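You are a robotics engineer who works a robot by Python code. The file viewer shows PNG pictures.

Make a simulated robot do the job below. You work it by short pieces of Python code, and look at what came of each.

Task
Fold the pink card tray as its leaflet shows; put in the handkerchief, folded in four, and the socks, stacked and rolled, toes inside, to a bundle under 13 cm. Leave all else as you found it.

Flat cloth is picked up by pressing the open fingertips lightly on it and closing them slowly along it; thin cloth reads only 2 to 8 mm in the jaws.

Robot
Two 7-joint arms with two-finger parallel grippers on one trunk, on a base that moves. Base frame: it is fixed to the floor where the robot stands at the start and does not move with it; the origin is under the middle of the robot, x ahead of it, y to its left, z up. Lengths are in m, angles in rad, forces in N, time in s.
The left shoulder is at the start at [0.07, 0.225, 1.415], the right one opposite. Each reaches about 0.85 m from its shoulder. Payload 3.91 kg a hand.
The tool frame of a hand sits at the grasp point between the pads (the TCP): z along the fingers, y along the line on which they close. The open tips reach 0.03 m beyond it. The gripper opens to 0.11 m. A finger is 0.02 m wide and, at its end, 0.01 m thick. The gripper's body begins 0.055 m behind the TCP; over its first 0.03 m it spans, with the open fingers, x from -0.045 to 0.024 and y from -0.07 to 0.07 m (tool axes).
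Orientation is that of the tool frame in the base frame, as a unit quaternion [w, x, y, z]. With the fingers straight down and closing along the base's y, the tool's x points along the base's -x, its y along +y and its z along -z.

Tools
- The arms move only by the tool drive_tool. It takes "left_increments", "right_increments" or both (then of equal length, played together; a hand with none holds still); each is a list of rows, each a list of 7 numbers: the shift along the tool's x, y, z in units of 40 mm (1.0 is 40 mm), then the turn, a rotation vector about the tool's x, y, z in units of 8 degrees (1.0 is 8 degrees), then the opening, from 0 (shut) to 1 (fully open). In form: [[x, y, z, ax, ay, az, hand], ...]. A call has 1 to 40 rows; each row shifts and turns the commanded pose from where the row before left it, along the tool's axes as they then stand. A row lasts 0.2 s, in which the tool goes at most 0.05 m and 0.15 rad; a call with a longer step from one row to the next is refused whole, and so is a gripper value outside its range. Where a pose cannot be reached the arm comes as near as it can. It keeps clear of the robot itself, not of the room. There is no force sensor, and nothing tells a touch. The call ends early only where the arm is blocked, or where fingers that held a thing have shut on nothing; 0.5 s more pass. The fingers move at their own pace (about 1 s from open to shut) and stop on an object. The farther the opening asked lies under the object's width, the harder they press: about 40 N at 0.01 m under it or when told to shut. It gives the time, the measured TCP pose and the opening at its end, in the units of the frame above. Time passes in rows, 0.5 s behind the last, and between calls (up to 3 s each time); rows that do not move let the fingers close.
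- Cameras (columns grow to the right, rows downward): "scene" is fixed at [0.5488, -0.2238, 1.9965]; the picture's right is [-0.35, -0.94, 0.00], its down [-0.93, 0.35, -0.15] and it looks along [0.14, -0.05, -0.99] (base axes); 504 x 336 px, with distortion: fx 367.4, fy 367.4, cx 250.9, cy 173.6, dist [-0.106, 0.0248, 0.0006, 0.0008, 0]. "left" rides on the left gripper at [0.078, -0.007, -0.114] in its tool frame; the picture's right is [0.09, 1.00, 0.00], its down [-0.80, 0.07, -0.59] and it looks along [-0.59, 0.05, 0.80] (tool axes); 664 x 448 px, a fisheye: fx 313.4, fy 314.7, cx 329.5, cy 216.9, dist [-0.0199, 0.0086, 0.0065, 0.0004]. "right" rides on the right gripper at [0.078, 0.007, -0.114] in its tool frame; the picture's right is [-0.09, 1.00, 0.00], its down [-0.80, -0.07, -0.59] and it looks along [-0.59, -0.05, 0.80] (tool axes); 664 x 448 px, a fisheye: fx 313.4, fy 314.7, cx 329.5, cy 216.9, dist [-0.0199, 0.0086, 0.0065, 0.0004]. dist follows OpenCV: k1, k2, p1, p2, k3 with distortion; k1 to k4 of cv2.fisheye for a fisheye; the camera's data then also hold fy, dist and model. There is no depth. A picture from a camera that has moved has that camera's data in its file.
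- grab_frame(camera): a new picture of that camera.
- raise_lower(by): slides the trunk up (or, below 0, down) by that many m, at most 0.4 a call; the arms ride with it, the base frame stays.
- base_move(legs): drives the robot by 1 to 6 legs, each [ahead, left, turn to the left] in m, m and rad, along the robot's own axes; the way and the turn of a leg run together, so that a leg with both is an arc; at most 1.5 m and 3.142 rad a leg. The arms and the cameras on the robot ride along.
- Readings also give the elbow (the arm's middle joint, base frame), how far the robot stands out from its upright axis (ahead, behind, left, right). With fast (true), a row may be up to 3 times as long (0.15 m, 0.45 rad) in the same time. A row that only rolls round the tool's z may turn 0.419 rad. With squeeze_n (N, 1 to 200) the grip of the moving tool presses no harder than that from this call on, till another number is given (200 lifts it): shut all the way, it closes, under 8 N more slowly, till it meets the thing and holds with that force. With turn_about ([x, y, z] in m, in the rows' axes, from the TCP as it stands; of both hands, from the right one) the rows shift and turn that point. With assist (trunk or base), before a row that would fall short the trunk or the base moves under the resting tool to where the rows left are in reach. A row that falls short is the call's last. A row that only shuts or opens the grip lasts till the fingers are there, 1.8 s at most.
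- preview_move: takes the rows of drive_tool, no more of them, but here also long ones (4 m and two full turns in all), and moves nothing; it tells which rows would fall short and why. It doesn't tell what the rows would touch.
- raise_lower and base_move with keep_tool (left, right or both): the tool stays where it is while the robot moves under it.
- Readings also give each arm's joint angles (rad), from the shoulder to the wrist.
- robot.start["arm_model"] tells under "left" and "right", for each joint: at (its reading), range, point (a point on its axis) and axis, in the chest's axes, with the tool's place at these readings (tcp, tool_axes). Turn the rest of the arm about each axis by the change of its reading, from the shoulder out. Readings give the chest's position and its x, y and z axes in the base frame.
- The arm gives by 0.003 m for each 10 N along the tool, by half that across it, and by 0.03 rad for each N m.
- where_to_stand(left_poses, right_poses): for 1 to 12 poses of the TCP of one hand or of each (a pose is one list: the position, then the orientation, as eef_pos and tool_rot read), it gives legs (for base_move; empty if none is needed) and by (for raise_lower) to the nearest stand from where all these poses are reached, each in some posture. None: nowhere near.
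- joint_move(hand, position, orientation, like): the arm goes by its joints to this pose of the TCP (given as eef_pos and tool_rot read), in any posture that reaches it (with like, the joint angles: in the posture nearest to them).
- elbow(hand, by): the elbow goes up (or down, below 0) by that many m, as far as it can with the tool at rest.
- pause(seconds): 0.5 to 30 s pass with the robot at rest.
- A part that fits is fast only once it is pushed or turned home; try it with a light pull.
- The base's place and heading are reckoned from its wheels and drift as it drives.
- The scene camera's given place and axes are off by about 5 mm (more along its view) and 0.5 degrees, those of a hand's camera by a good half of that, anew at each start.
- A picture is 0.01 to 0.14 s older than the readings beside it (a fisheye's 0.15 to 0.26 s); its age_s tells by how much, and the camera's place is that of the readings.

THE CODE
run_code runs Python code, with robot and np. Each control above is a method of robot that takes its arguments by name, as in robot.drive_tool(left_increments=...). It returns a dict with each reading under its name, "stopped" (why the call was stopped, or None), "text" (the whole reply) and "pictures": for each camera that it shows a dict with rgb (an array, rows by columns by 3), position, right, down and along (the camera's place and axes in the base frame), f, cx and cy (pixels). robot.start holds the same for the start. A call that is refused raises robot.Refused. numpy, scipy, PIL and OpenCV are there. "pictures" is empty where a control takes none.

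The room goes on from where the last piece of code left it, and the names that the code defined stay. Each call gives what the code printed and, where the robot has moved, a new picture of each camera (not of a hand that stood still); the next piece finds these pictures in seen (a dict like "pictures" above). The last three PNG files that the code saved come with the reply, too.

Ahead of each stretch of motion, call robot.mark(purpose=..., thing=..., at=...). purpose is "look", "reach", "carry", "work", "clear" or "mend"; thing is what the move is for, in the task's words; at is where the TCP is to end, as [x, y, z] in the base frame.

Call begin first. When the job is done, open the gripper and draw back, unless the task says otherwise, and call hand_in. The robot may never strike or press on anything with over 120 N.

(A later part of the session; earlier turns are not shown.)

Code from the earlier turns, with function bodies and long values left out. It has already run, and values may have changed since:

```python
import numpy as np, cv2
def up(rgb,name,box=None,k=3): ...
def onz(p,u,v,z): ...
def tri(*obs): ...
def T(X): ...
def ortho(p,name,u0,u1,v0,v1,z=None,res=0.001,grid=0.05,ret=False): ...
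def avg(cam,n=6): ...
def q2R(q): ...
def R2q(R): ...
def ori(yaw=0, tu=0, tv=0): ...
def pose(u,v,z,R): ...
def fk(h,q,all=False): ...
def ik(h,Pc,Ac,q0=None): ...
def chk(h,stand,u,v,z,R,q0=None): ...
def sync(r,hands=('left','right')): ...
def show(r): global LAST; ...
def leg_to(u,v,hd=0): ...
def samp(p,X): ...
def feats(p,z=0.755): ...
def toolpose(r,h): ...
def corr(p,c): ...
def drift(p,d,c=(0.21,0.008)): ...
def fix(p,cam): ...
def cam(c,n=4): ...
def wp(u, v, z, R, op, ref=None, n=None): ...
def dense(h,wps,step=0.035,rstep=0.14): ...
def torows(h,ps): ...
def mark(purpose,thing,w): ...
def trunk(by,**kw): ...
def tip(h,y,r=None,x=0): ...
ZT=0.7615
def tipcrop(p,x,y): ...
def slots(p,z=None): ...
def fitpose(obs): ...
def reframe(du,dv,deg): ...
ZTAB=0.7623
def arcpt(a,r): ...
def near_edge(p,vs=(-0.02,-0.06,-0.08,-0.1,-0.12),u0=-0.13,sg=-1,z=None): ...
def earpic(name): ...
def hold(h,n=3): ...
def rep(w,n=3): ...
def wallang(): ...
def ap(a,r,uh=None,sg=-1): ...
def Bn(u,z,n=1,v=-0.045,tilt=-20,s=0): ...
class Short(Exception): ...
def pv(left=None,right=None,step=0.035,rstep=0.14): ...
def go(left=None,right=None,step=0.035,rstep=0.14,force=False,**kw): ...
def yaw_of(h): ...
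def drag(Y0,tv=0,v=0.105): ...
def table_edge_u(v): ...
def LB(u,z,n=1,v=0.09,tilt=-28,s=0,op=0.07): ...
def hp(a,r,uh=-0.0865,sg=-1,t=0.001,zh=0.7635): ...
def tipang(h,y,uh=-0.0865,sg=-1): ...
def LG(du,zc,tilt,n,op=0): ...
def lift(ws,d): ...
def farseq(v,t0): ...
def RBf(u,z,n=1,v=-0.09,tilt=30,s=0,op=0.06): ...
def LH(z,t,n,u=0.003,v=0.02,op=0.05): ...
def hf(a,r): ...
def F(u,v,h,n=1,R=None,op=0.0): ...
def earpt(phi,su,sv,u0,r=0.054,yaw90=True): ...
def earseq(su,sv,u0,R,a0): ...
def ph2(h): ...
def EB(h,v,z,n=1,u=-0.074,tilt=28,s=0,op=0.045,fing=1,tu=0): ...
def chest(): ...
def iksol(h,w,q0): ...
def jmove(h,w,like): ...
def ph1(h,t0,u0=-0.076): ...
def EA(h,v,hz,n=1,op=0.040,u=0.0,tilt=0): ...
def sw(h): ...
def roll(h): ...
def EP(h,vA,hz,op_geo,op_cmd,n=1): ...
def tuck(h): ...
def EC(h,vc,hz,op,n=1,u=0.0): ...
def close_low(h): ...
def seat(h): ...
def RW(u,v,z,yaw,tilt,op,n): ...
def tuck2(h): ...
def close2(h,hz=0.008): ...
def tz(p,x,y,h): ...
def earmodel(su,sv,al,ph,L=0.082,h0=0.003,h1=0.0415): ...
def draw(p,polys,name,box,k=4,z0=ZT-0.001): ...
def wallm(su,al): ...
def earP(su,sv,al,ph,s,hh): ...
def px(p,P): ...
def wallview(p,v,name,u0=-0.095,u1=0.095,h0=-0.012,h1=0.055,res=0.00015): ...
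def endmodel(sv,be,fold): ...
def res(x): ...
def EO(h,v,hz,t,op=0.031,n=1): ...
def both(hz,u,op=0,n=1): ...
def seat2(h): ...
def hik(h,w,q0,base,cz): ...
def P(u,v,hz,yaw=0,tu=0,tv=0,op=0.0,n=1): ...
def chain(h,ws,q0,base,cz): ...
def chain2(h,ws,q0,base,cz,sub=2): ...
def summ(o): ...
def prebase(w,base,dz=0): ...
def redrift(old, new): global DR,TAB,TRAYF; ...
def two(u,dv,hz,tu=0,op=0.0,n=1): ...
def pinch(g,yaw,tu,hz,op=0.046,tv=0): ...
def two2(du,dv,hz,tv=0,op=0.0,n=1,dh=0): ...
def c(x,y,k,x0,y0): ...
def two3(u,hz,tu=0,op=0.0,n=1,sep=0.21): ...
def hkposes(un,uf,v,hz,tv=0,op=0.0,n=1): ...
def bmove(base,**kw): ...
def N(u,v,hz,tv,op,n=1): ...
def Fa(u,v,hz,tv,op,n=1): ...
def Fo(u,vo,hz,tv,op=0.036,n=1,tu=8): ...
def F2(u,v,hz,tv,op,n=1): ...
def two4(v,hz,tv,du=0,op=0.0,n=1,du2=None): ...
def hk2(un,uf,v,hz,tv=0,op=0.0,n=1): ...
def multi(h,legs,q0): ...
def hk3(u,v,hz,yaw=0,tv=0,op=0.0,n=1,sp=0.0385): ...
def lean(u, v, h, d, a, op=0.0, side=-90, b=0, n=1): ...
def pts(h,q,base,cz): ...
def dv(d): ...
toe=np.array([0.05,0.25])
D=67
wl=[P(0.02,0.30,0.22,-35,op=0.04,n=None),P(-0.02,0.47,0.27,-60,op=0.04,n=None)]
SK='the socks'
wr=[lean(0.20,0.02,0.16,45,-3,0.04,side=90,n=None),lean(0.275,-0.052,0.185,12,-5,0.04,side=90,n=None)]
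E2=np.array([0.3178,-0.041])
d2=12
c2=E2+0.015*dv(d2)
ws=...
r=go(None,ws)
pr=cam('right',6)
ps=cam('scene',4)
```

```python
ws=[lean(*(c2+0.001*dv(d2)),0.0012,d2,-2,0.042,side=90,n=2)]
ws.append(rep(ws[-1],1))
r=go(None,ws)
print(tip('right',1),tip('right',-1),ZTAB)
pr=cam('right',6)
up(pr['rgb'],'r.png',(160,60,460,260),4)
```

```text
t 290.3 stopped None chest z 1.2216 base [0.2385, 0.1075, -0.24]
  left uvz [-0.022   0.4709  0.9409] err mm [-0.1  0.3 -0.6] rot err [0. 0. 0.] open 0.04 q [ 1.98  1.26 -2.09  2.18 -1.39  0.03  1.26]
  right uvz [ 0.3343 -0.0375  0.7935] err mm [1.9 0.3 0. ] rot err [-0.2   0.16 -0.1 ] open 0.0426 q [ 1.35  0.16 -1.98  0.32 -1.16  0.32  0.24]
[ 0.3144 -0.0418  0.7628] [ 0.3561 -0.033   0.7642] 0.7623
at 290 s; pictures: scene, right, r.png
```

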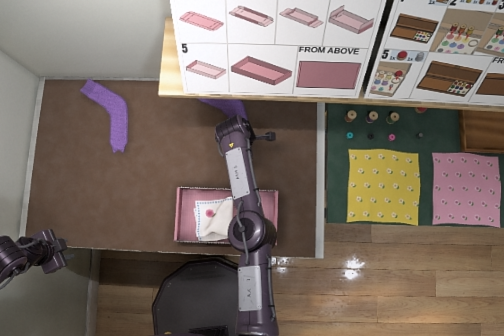

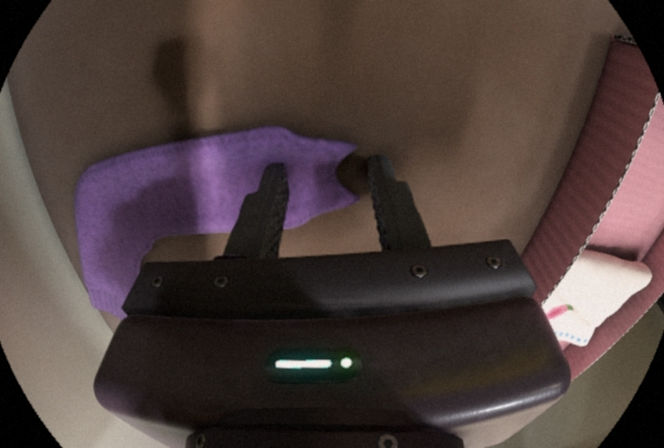

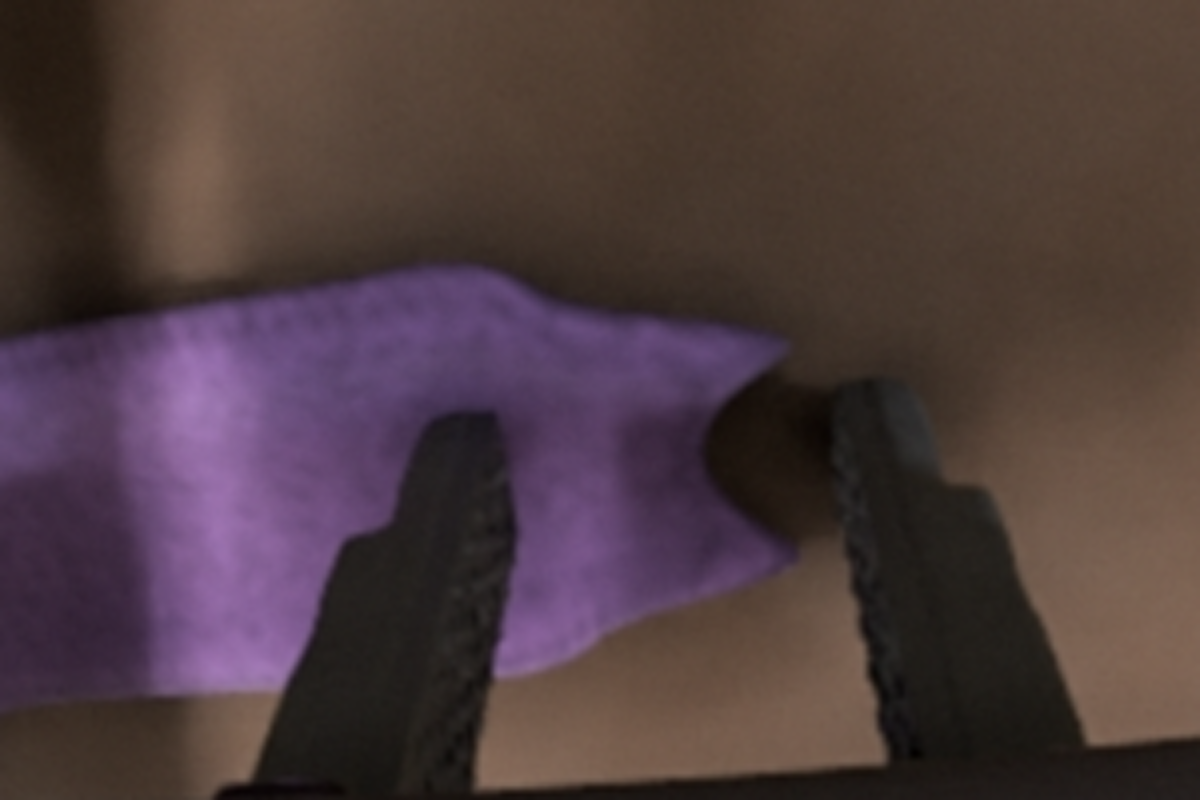

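```python
ws=[lean(*(c2+0.001*dv(d2)),0.0006,d2,-2,0.040,side=90,n=1),lean(*(c2+0.002*dv(d2)),0.0004,d2,-3,0.0,side=90,n=10)]
ws.append(rep(ws[-1],2))
r=go(None,ws)
pr=cam('right',6)
up(pr['rgb'],'r.png',(160,60,460,260),4)
```

```text
t 293.0 stopped None chest z 1.2216 base [0.2385, 0.1075, -0.24]
  left uvz [-0.022   0.471   0.9406] err mm [-0.2  0.4 -0.9] rot err [0. 0. 0.] open 0.04 q [ 1.98  1.26 -2.09  2.18 -1.39  0.03  1.26]
  right uvz [ 0.3352 -0.0376  0.794 ] err mm [2.3 0.2 1.3] rot err [-0.02 -0.1  -0.1 ] open 0.0031 q [ 1.35  0.23 -1.9   0.44 -1.15  0.22  0.25]
at 293 s; pictures: scene, right, r.png
```

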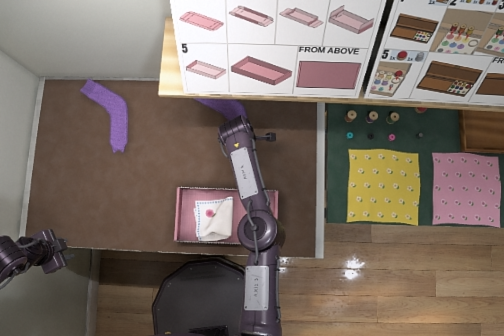

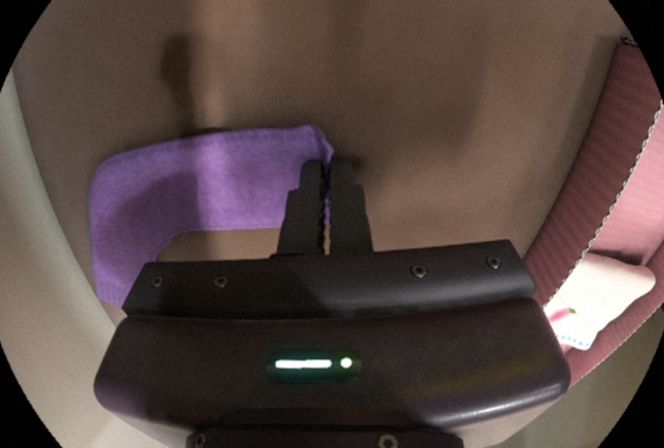

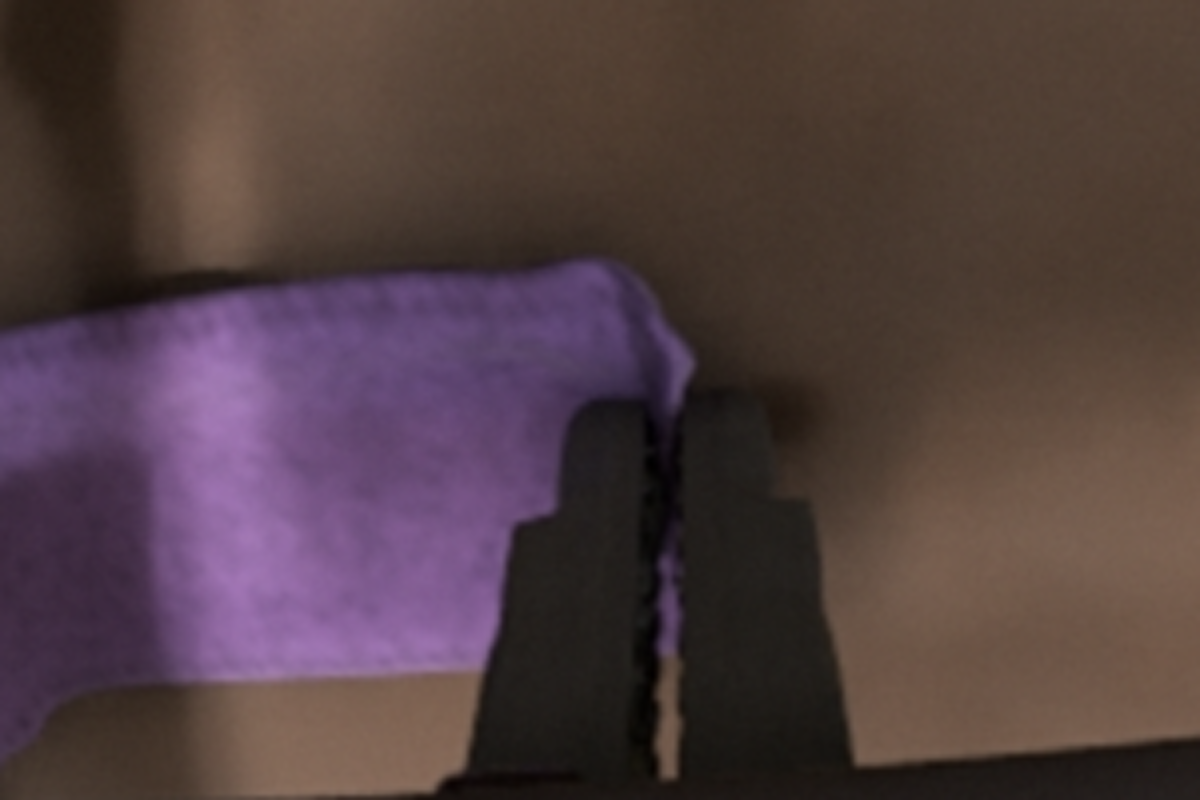

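```python
ws=[lean(0.328,-0.038,0.025,12,-6,side=90,n=2),lean(0.29,-0.03,0.10,15,-15,side=90,n=3),lean(0.265,0.03,0.21,28,-25,side=90,n=4),lean(0.25,0.14,0.31,42,-35,side=90,n=5),lean(0.225,0.27,0.345,55,-42,side=90,n=5)]
ws.append(rep(ws[-1],2))
mark('carry',SK,lean(*toe,0.01,D,-22,side=90))
r=go(None,ws)
pr=cam('right',6);ps=cam('scene',4);pl=cam('left',4)
up(pr['rgb'],'r.png',None,2);up(ps['rgb'],'s.png',(0,60,300,280),4)
```

```text
t 298.1 stopped None chest z 1.2203 base [0.2385, 0.1074, -0.24]
  left uvz [-0.0219  0.4711  0.9406] err mm [-0.1  0.4 -0.9] rot err [0. 0. 0.] open 0.04 q [ 1.98  1.26 -2.09  2.18 -1.4   0.03  1.26]
  right uvz [0.2141 0.2548 1.1284] err mm [ 0.6  1.3 -1.2] rot err [-0.26 -0.04 -0.25] open 0.0029 q [ 1.78  0.44 -1.48  1.66 -1.07 -0.11  0.43]
at 299 s; pictures: scene, right, r.png, s.png
```

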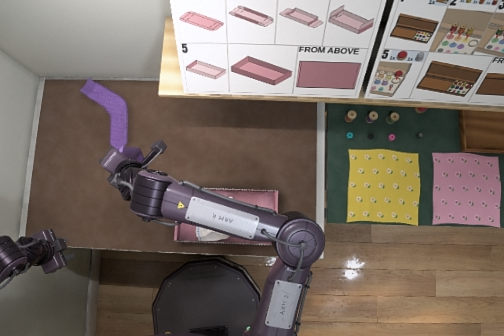

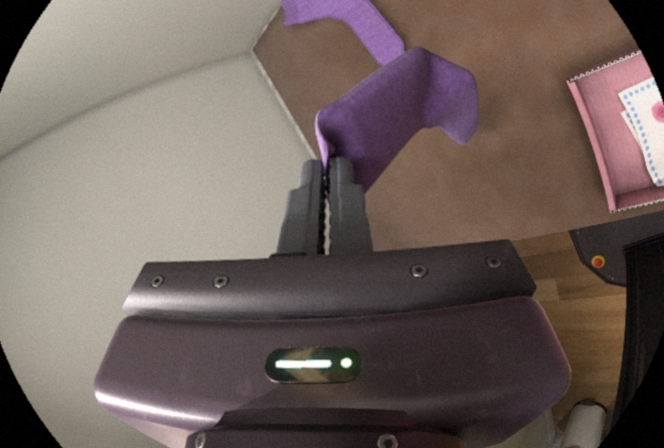

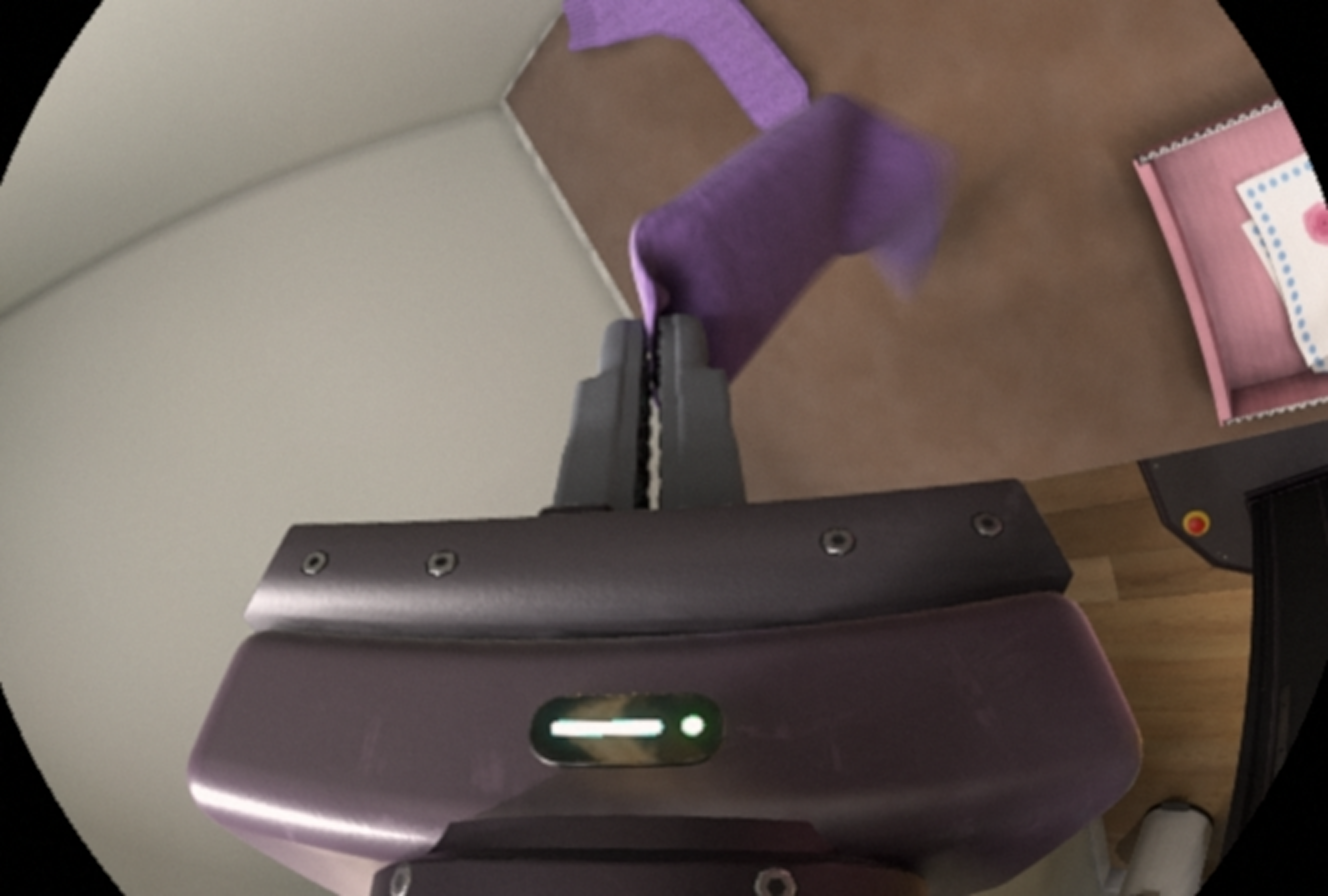

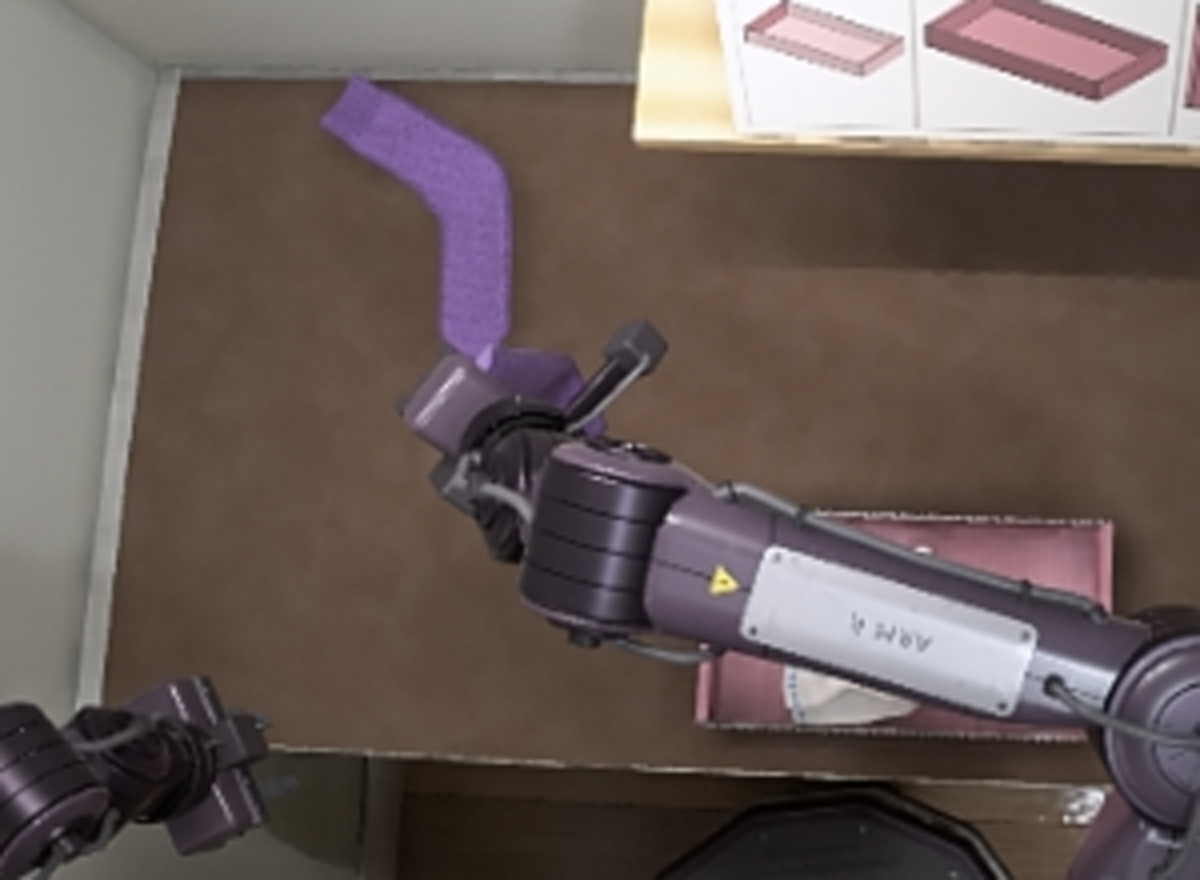

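```python
pr=cam('right',3);ps=cam('scene',3);pl=cam('left',3)
up(pr['rgb'],'r.png',(280,10,520,210),5);up(pl['rgb'],'l.png',None,2);up(ps['rgb'],'s.png',(90,130,190,200),10)
print(T(pr['position']))
```

```text
[0.2301 0.1423 1.2074]
at 302 s; pictures: r.png, l.png, s.png
```

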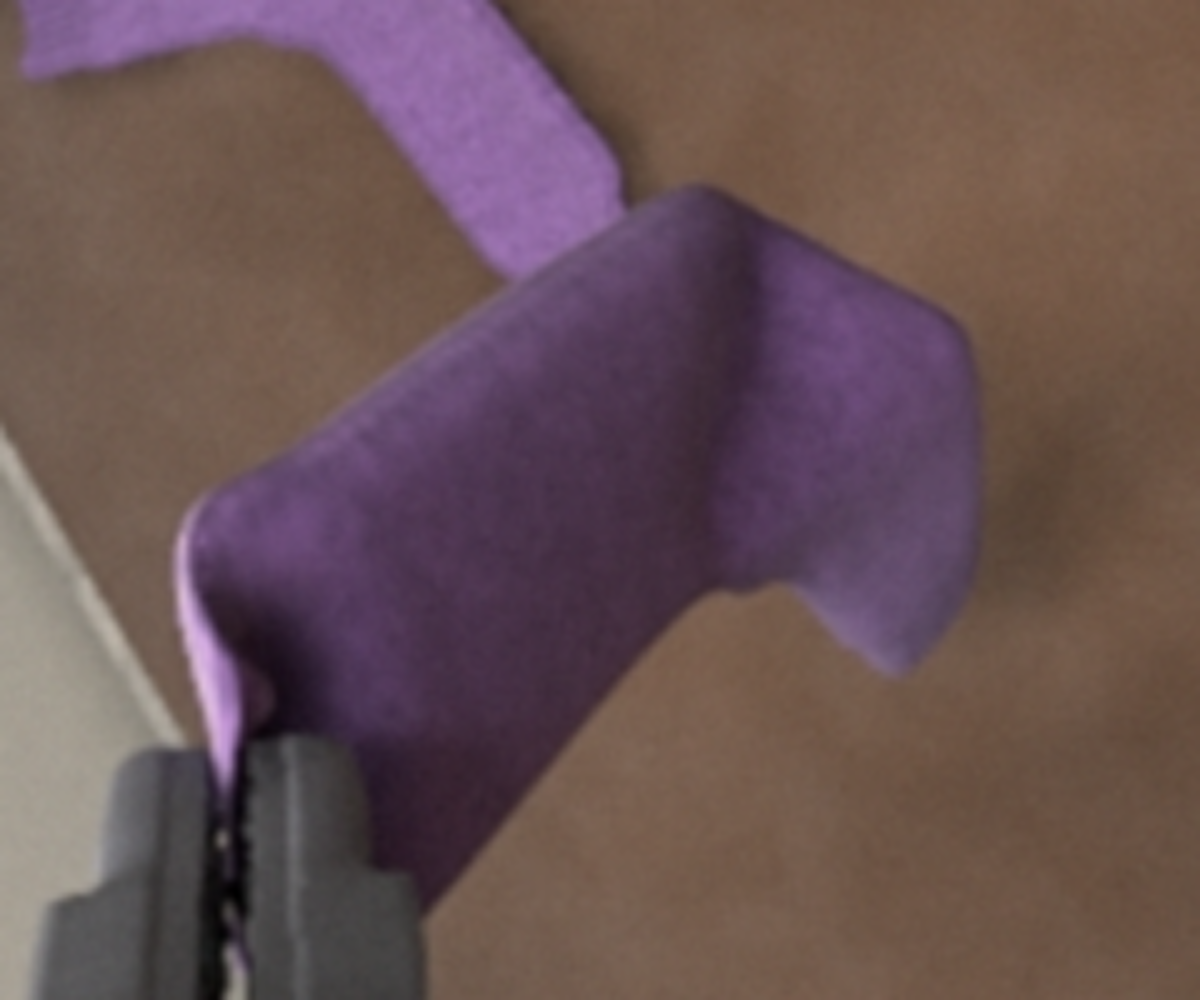

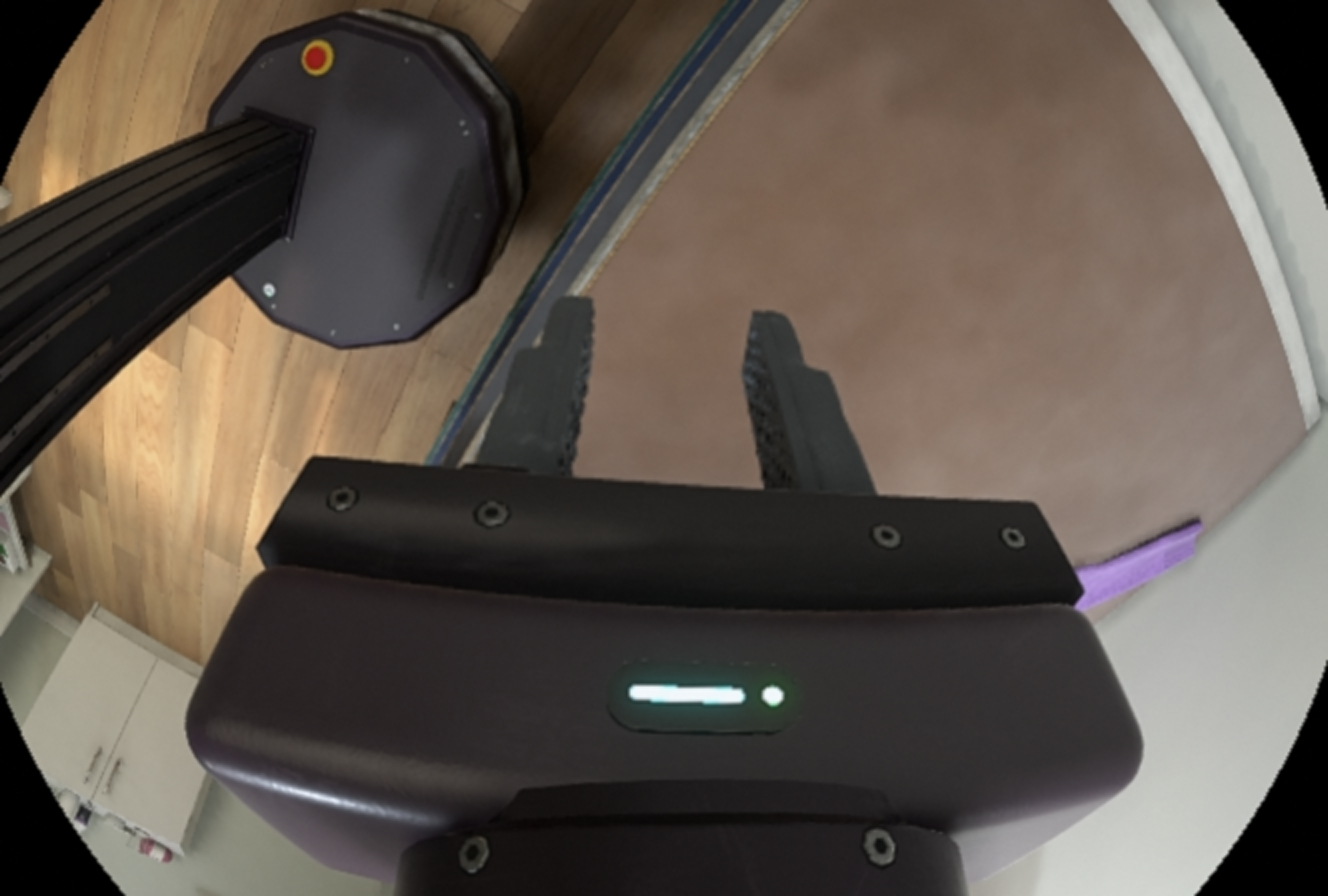

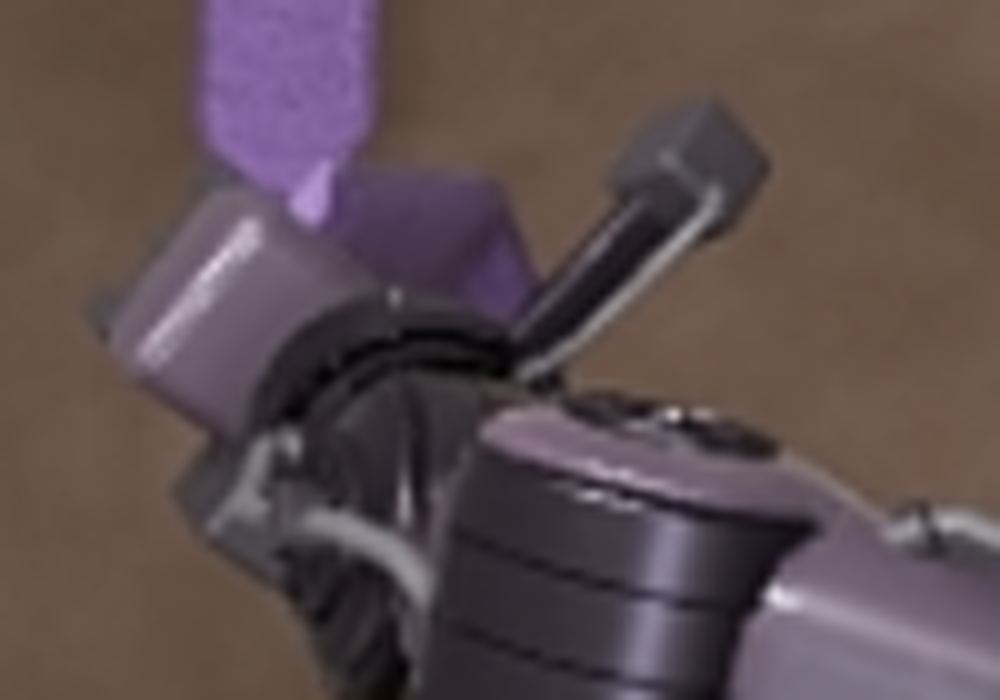

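```python
X,e=tri((pr,420,47),(ps,139.5,147.8));print('heel outer',T(X),e)
print('tips',tip('right',0))
for nm,(x,y) in dict(heel=(700,185),k2=(960,320),k3=(975,580),cuff=(900,675),inn=(790,585),inn2=(700,595),toeo=(200,500)).items():
    px,py=280+x/5,10+y/5
    print(nm,[np.round(T(onz(pr,px,py,ZTAB+h))[:2],3).tolist() for h in(0.32,0.25,0.2,0.15,0.1,0.05)])
print('shadow',T(onz(pr,280+1060/5,10+500/5,ZT)))
```

```text
heel outer [0.2789 0.2556 0.9636] [3.495362648086123e-05, 3.4953626480684125e-05]
tips [0.2257 0.2711 1.106 ]
heel [[0.255, 0.2], [0.269, 0.233], [0.279, 0.256], [0.289, 0.279], [0.299, 0.303], [0.309, 0.326]]
k2 [[0.234, 0.186], [0.237, 0.211], [0.239, 0.228], [0.24, 0.246], [0.242, 0.263], [0.244, 0.28]]
k3 [[0.215, 0.196], [0.206, 0.226], [0.2, 0.248], [0.194, 0.269], [0.188, 0.291], [0.182, 0.312]]
cuff [[0.21, 0.207], [0.198, 0.243], [0.19, 0.269], [0.182, 0.295], [0.174, 0.321], [0.166, 0.347]]
inn [[0.221, 0.213], [0.216, 0.252], [0.212, 0.281], [0.208, 0.309], [0.205, 0.337], [0.201, 0.365]]
inn2 [[0.224, 0.222], [0.22, 0.267], [0.217, 0.299], [0.215, 0.331], [0.212, 0.363], [0.21, 0.394]]
toeo [[0.26, 0.275], [0.276, 0.349], [0.288, 0.402], [0.3, 0.455], [0.312, 0.508], [0.324, 0.561]]
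shadow [0.1872 0.2968 0.7615]
at 302 s; pictures: none, as the robot has not moved
```

```python
def LP(s,h,a,op=0.0,n=1,side=90,t=None,dd=None): 
    t=toe if t is None else t;dd=D if dd is None else dd
    return lean(*(t+s*dv(dd)),h,dd,a,op,side=side,n=n)
ws=[lean(0.205,0.42,0.335,62,-52,side=90,n=5),LP(0.31,0.315,-58,n=4),LP(0.32,0.295,-58,n=2),LP(0.30,0.27,-56,n=2),LP(0.23,0.21,-49,n=4),LP(0.15,0.135,-40,n=4)]
ws.append(rep(ws[-1],1))
r=go(None,ws)
pr=cam('right',4);ps=cam('scene',4);pl=cam('left',4)
up(pr['rgb'],'r.png',None,2);up(ps['rgb'],'s.png',(0,60,300,280),4)
```

```text
t 308.6 stopped None chest z 1.2206 base [0.2385, 0.1074, -0.24]
  left uvz [-0.0219  0.4713  0.9405] err mm [-0.   0.6 -1. ] rot err [0. 0. 0.] open 0.04 q [ 1.98  1.26 -2.09  2.18 -1.39  0.03  1.26]
  right uvz [0.1018 0.3709 0.9178] err mm [ 0.7  0.6 -2.5] rot err [-0.1  -0.1   0.19] open 0.0029 q [ 1.48  0.12 -1.78  1.58 -0.68 -0.36  0.28]
at 309 s; pictures: scene, right, r.png, s.png
```

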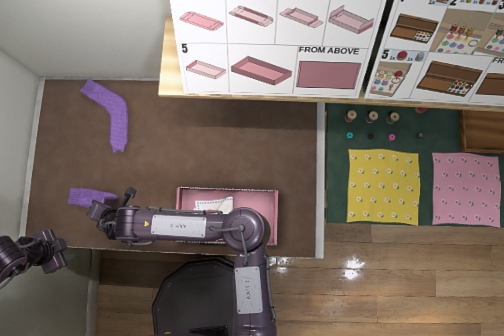

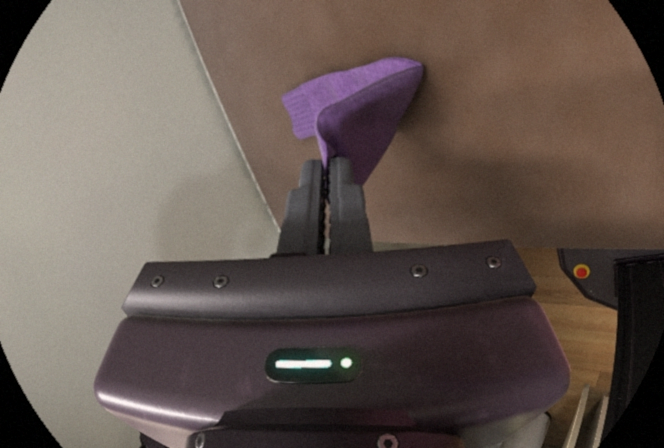

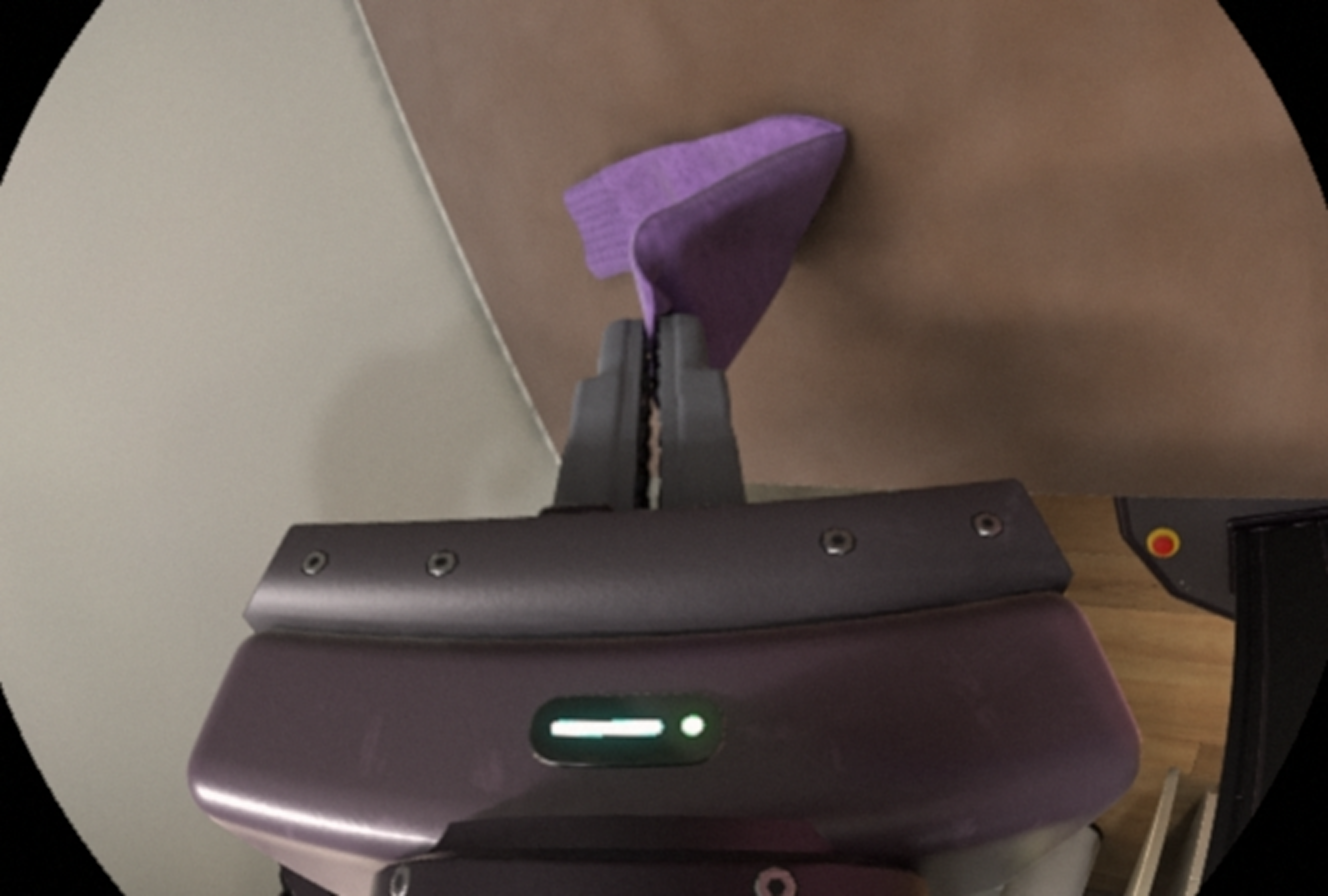

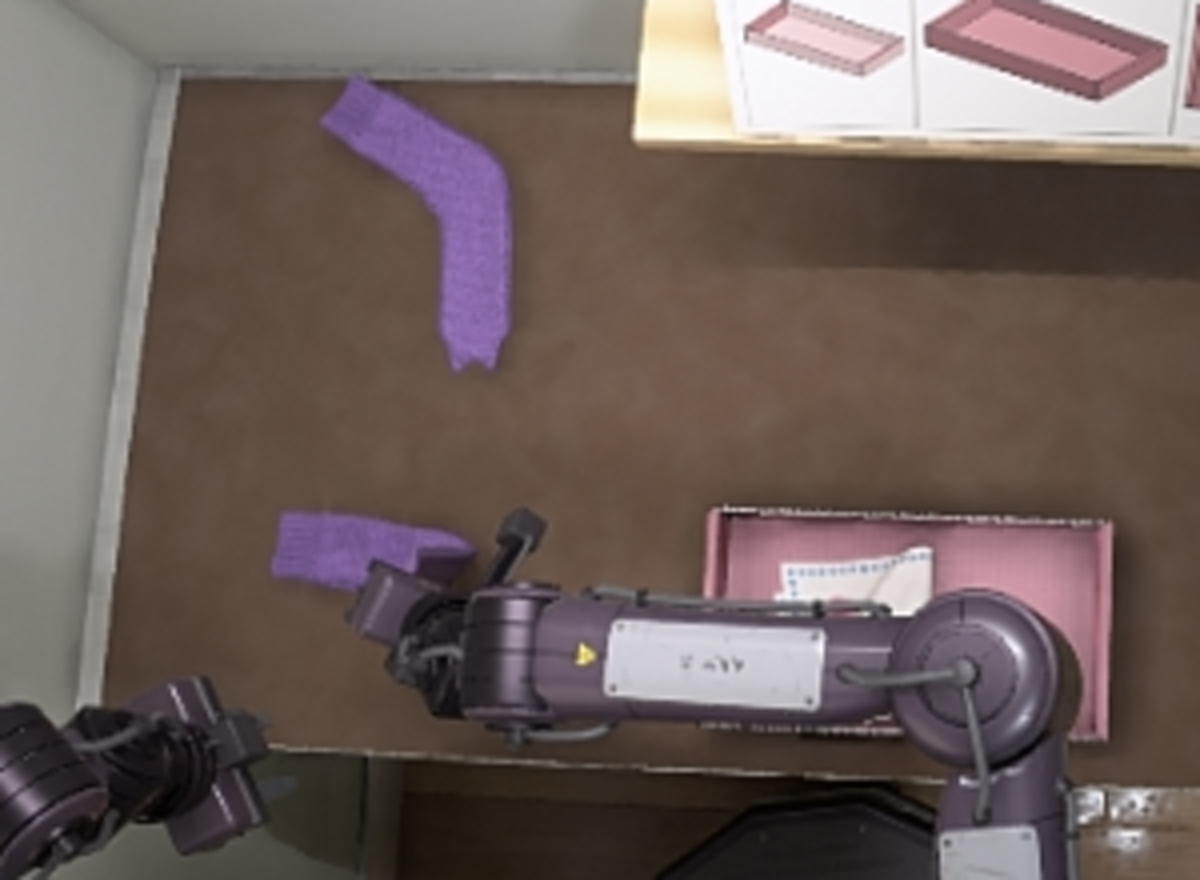

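```python
ortho(ps,'a.png',0.0,0.3,0.25,0.65,z=ZT,res=0.0005,grid=0.02)
ortho(pr,'b.png',0.0,0.3,0.25,0.65,z=ZT,res=0.0005,grid=0.02)
print(tip('right',0))
```

```text
[0.1093 0.3886 0.8948]
at 309 s; pictures: a.png, b.png
```

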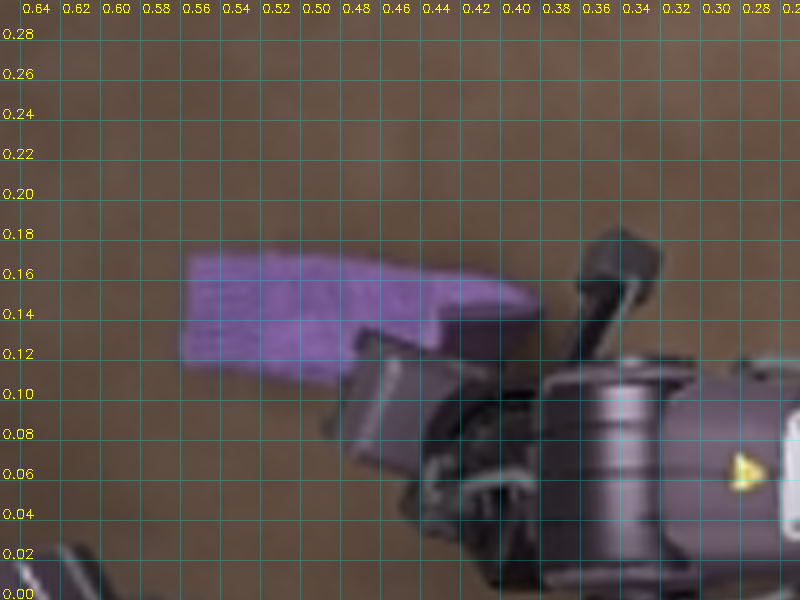

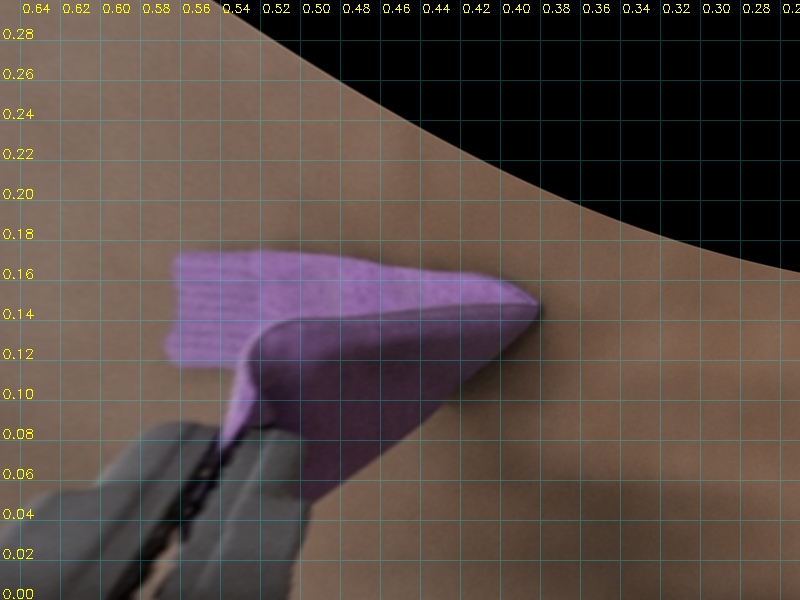

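```python
ws=[lean(0.078,0.335,0.098,57,-36,side=90,n=3),lean(0.05,0.303,0.052,50,-32,side=90,n=3),lean(0.034,0.286,0.012,47,-28,side=90,n=3)]
ws.append(rep(ws[-1],1))
r=go(None,ws)
pr=cam('right',4);ps=cam('scene',4)
up(pr['rgb'],'r.png',None,2);ortho(ps,'a.png',-0.04,0.3,0.2,0.62,z=ZT,res=0.0005,grid=0.02);ortho(pr,'b.png',-0.04,0.3,0.2,0.62,z=ZT,res=0.0005,grid=0.02)
```

```text
t 311.0 stopped None chest z 1.2205 base [0.2385, 0.1074, -0.24]
  left uvz [-0.0219  0.4711  0.9406] err mm [-0.1  0.4 -0.9] rot err [0. 0. 0.] open 0.04 q [ 1.98  1.26 -2.09  2.18 -1.39  0.03  1.26]
  right uvz [0.025  0.2754 0.7987] err mm [ 0.6 -0.3 -2.1] rot err [-0.21  0.08  0.08] open 0.0029 q [ 1.26  0.16 -1.89  1.73 -0.86 -0.71  0.69]
at 311 s; pictures: scene, right, r.png, a.png, b.png
```

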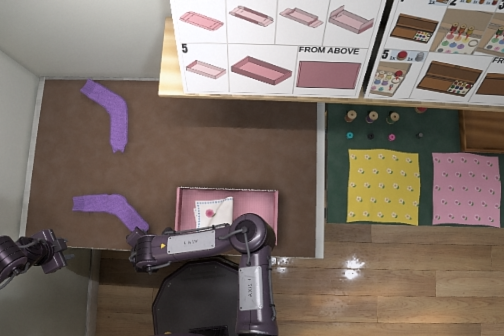

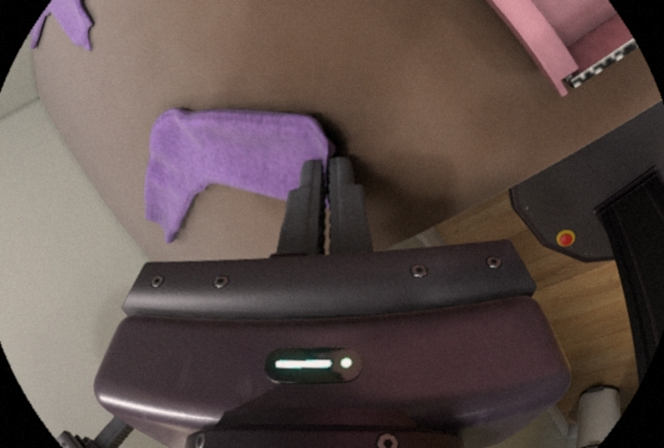

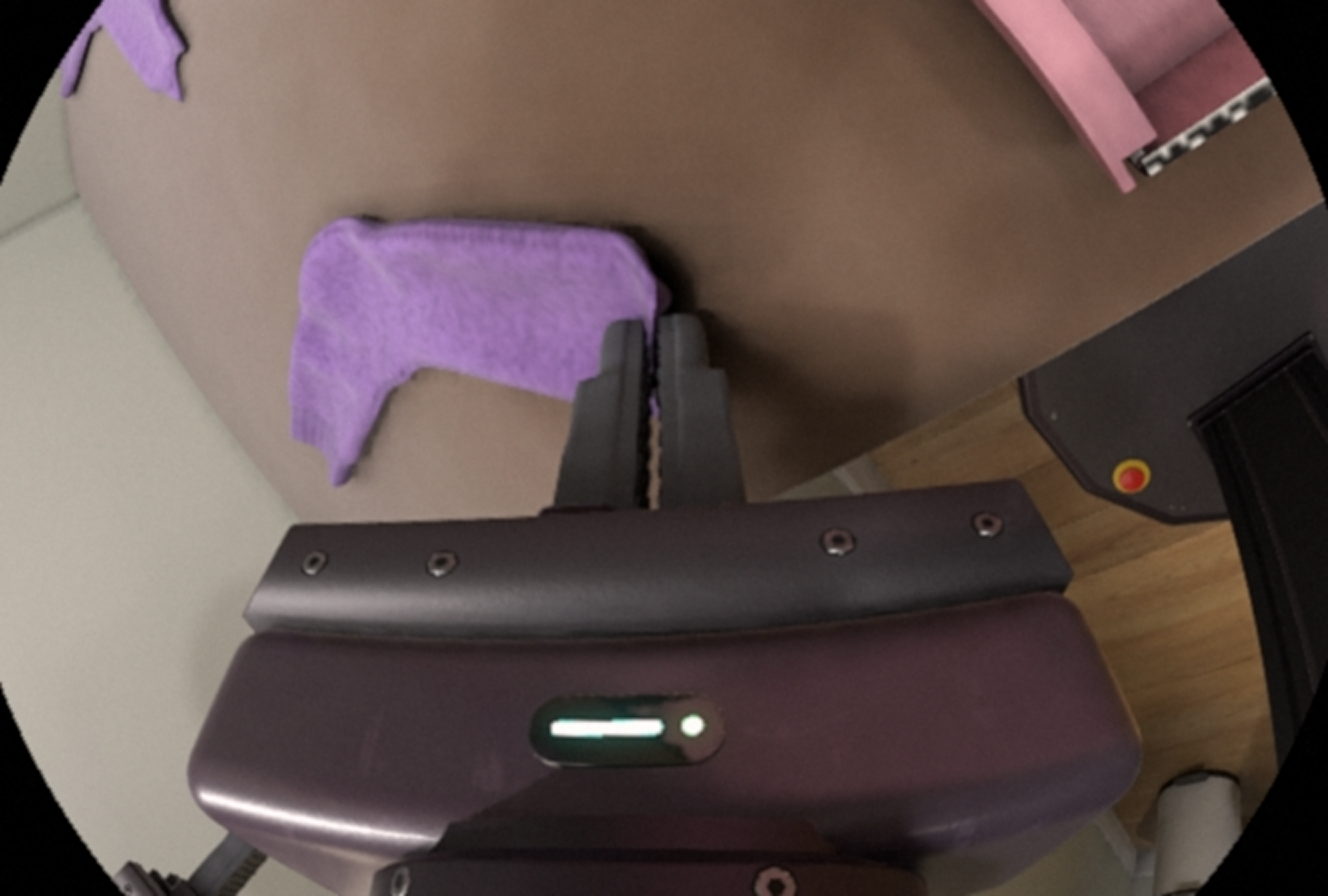

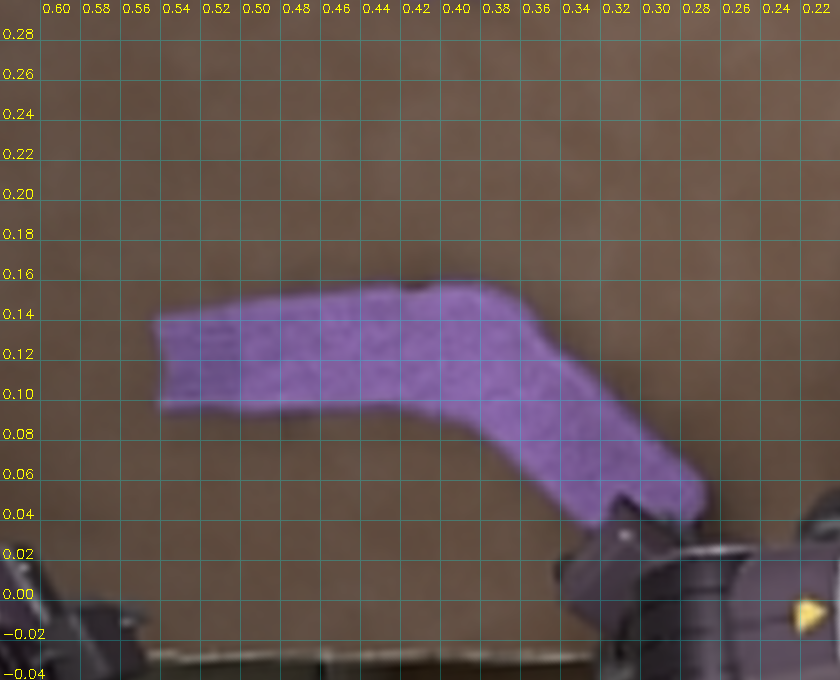

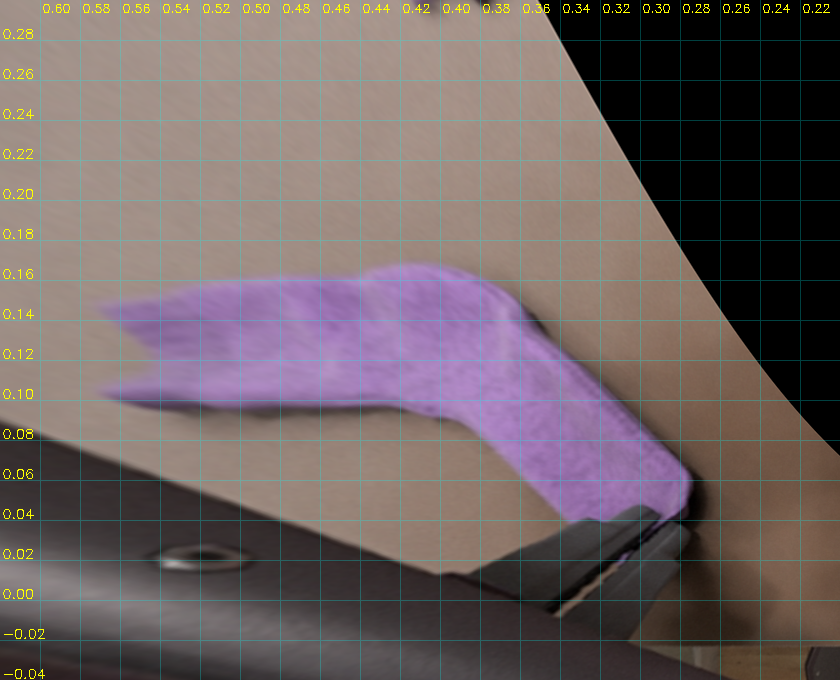

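```python
ws=[lean(0.031,0.283,0.011,47,-26,0.014,side=90,n=2),lean(0.027,0.279,0.014,47,-24,0.026,side=90,n=2),lean(0.022,0.272,0.024,47,-22,0.03,side=90,n=2),lean(0.02,0.255,0.07,50,-20,0.03,side=90,n=2),lean(0.04,0.20,0.12,52,-14,0.03,side=90,n=2)]
mark('clear',SK,ws[-1])
r=go(None,ws)
pr=cam('right',4);ps=cam('scene',4)
up(pr['rgb'],'r.png',None,2);ortho(ps,'a.png',-0.04,0.3,0.2,0.62,z=ZT,res=0.0005,grid=0.02);ortho(pr,'b.png',-0.04,0.3,0.2,0.62,z=ZT,res=0.0005,grid=0.02)
```

```text
t 313.6 stopped None chest z 1.2202 base [0.2385, 0.1074, -0.24]
  left uvz [-0.0218  0.4715  0.9405] err mm [ 0.1  0.9 -1. ] rot err [-0.11  0.04 -0.  ] open 0.04 q [ 1.98  1.26 -2.09  2.18 -1.4   0.03  1.26]
  right uvz [0.036  0.1951 0.9101] err mm [ 0.4  0.8 -1.3] rot err [-0.03 -0.05 -0.34] open 0.0296 q [ 1.6   0.33 -1.77  1.98 -1.23 -0.25  0.87]
at 314 s; pictures: scene, right, r.png, a.png, b.png
```

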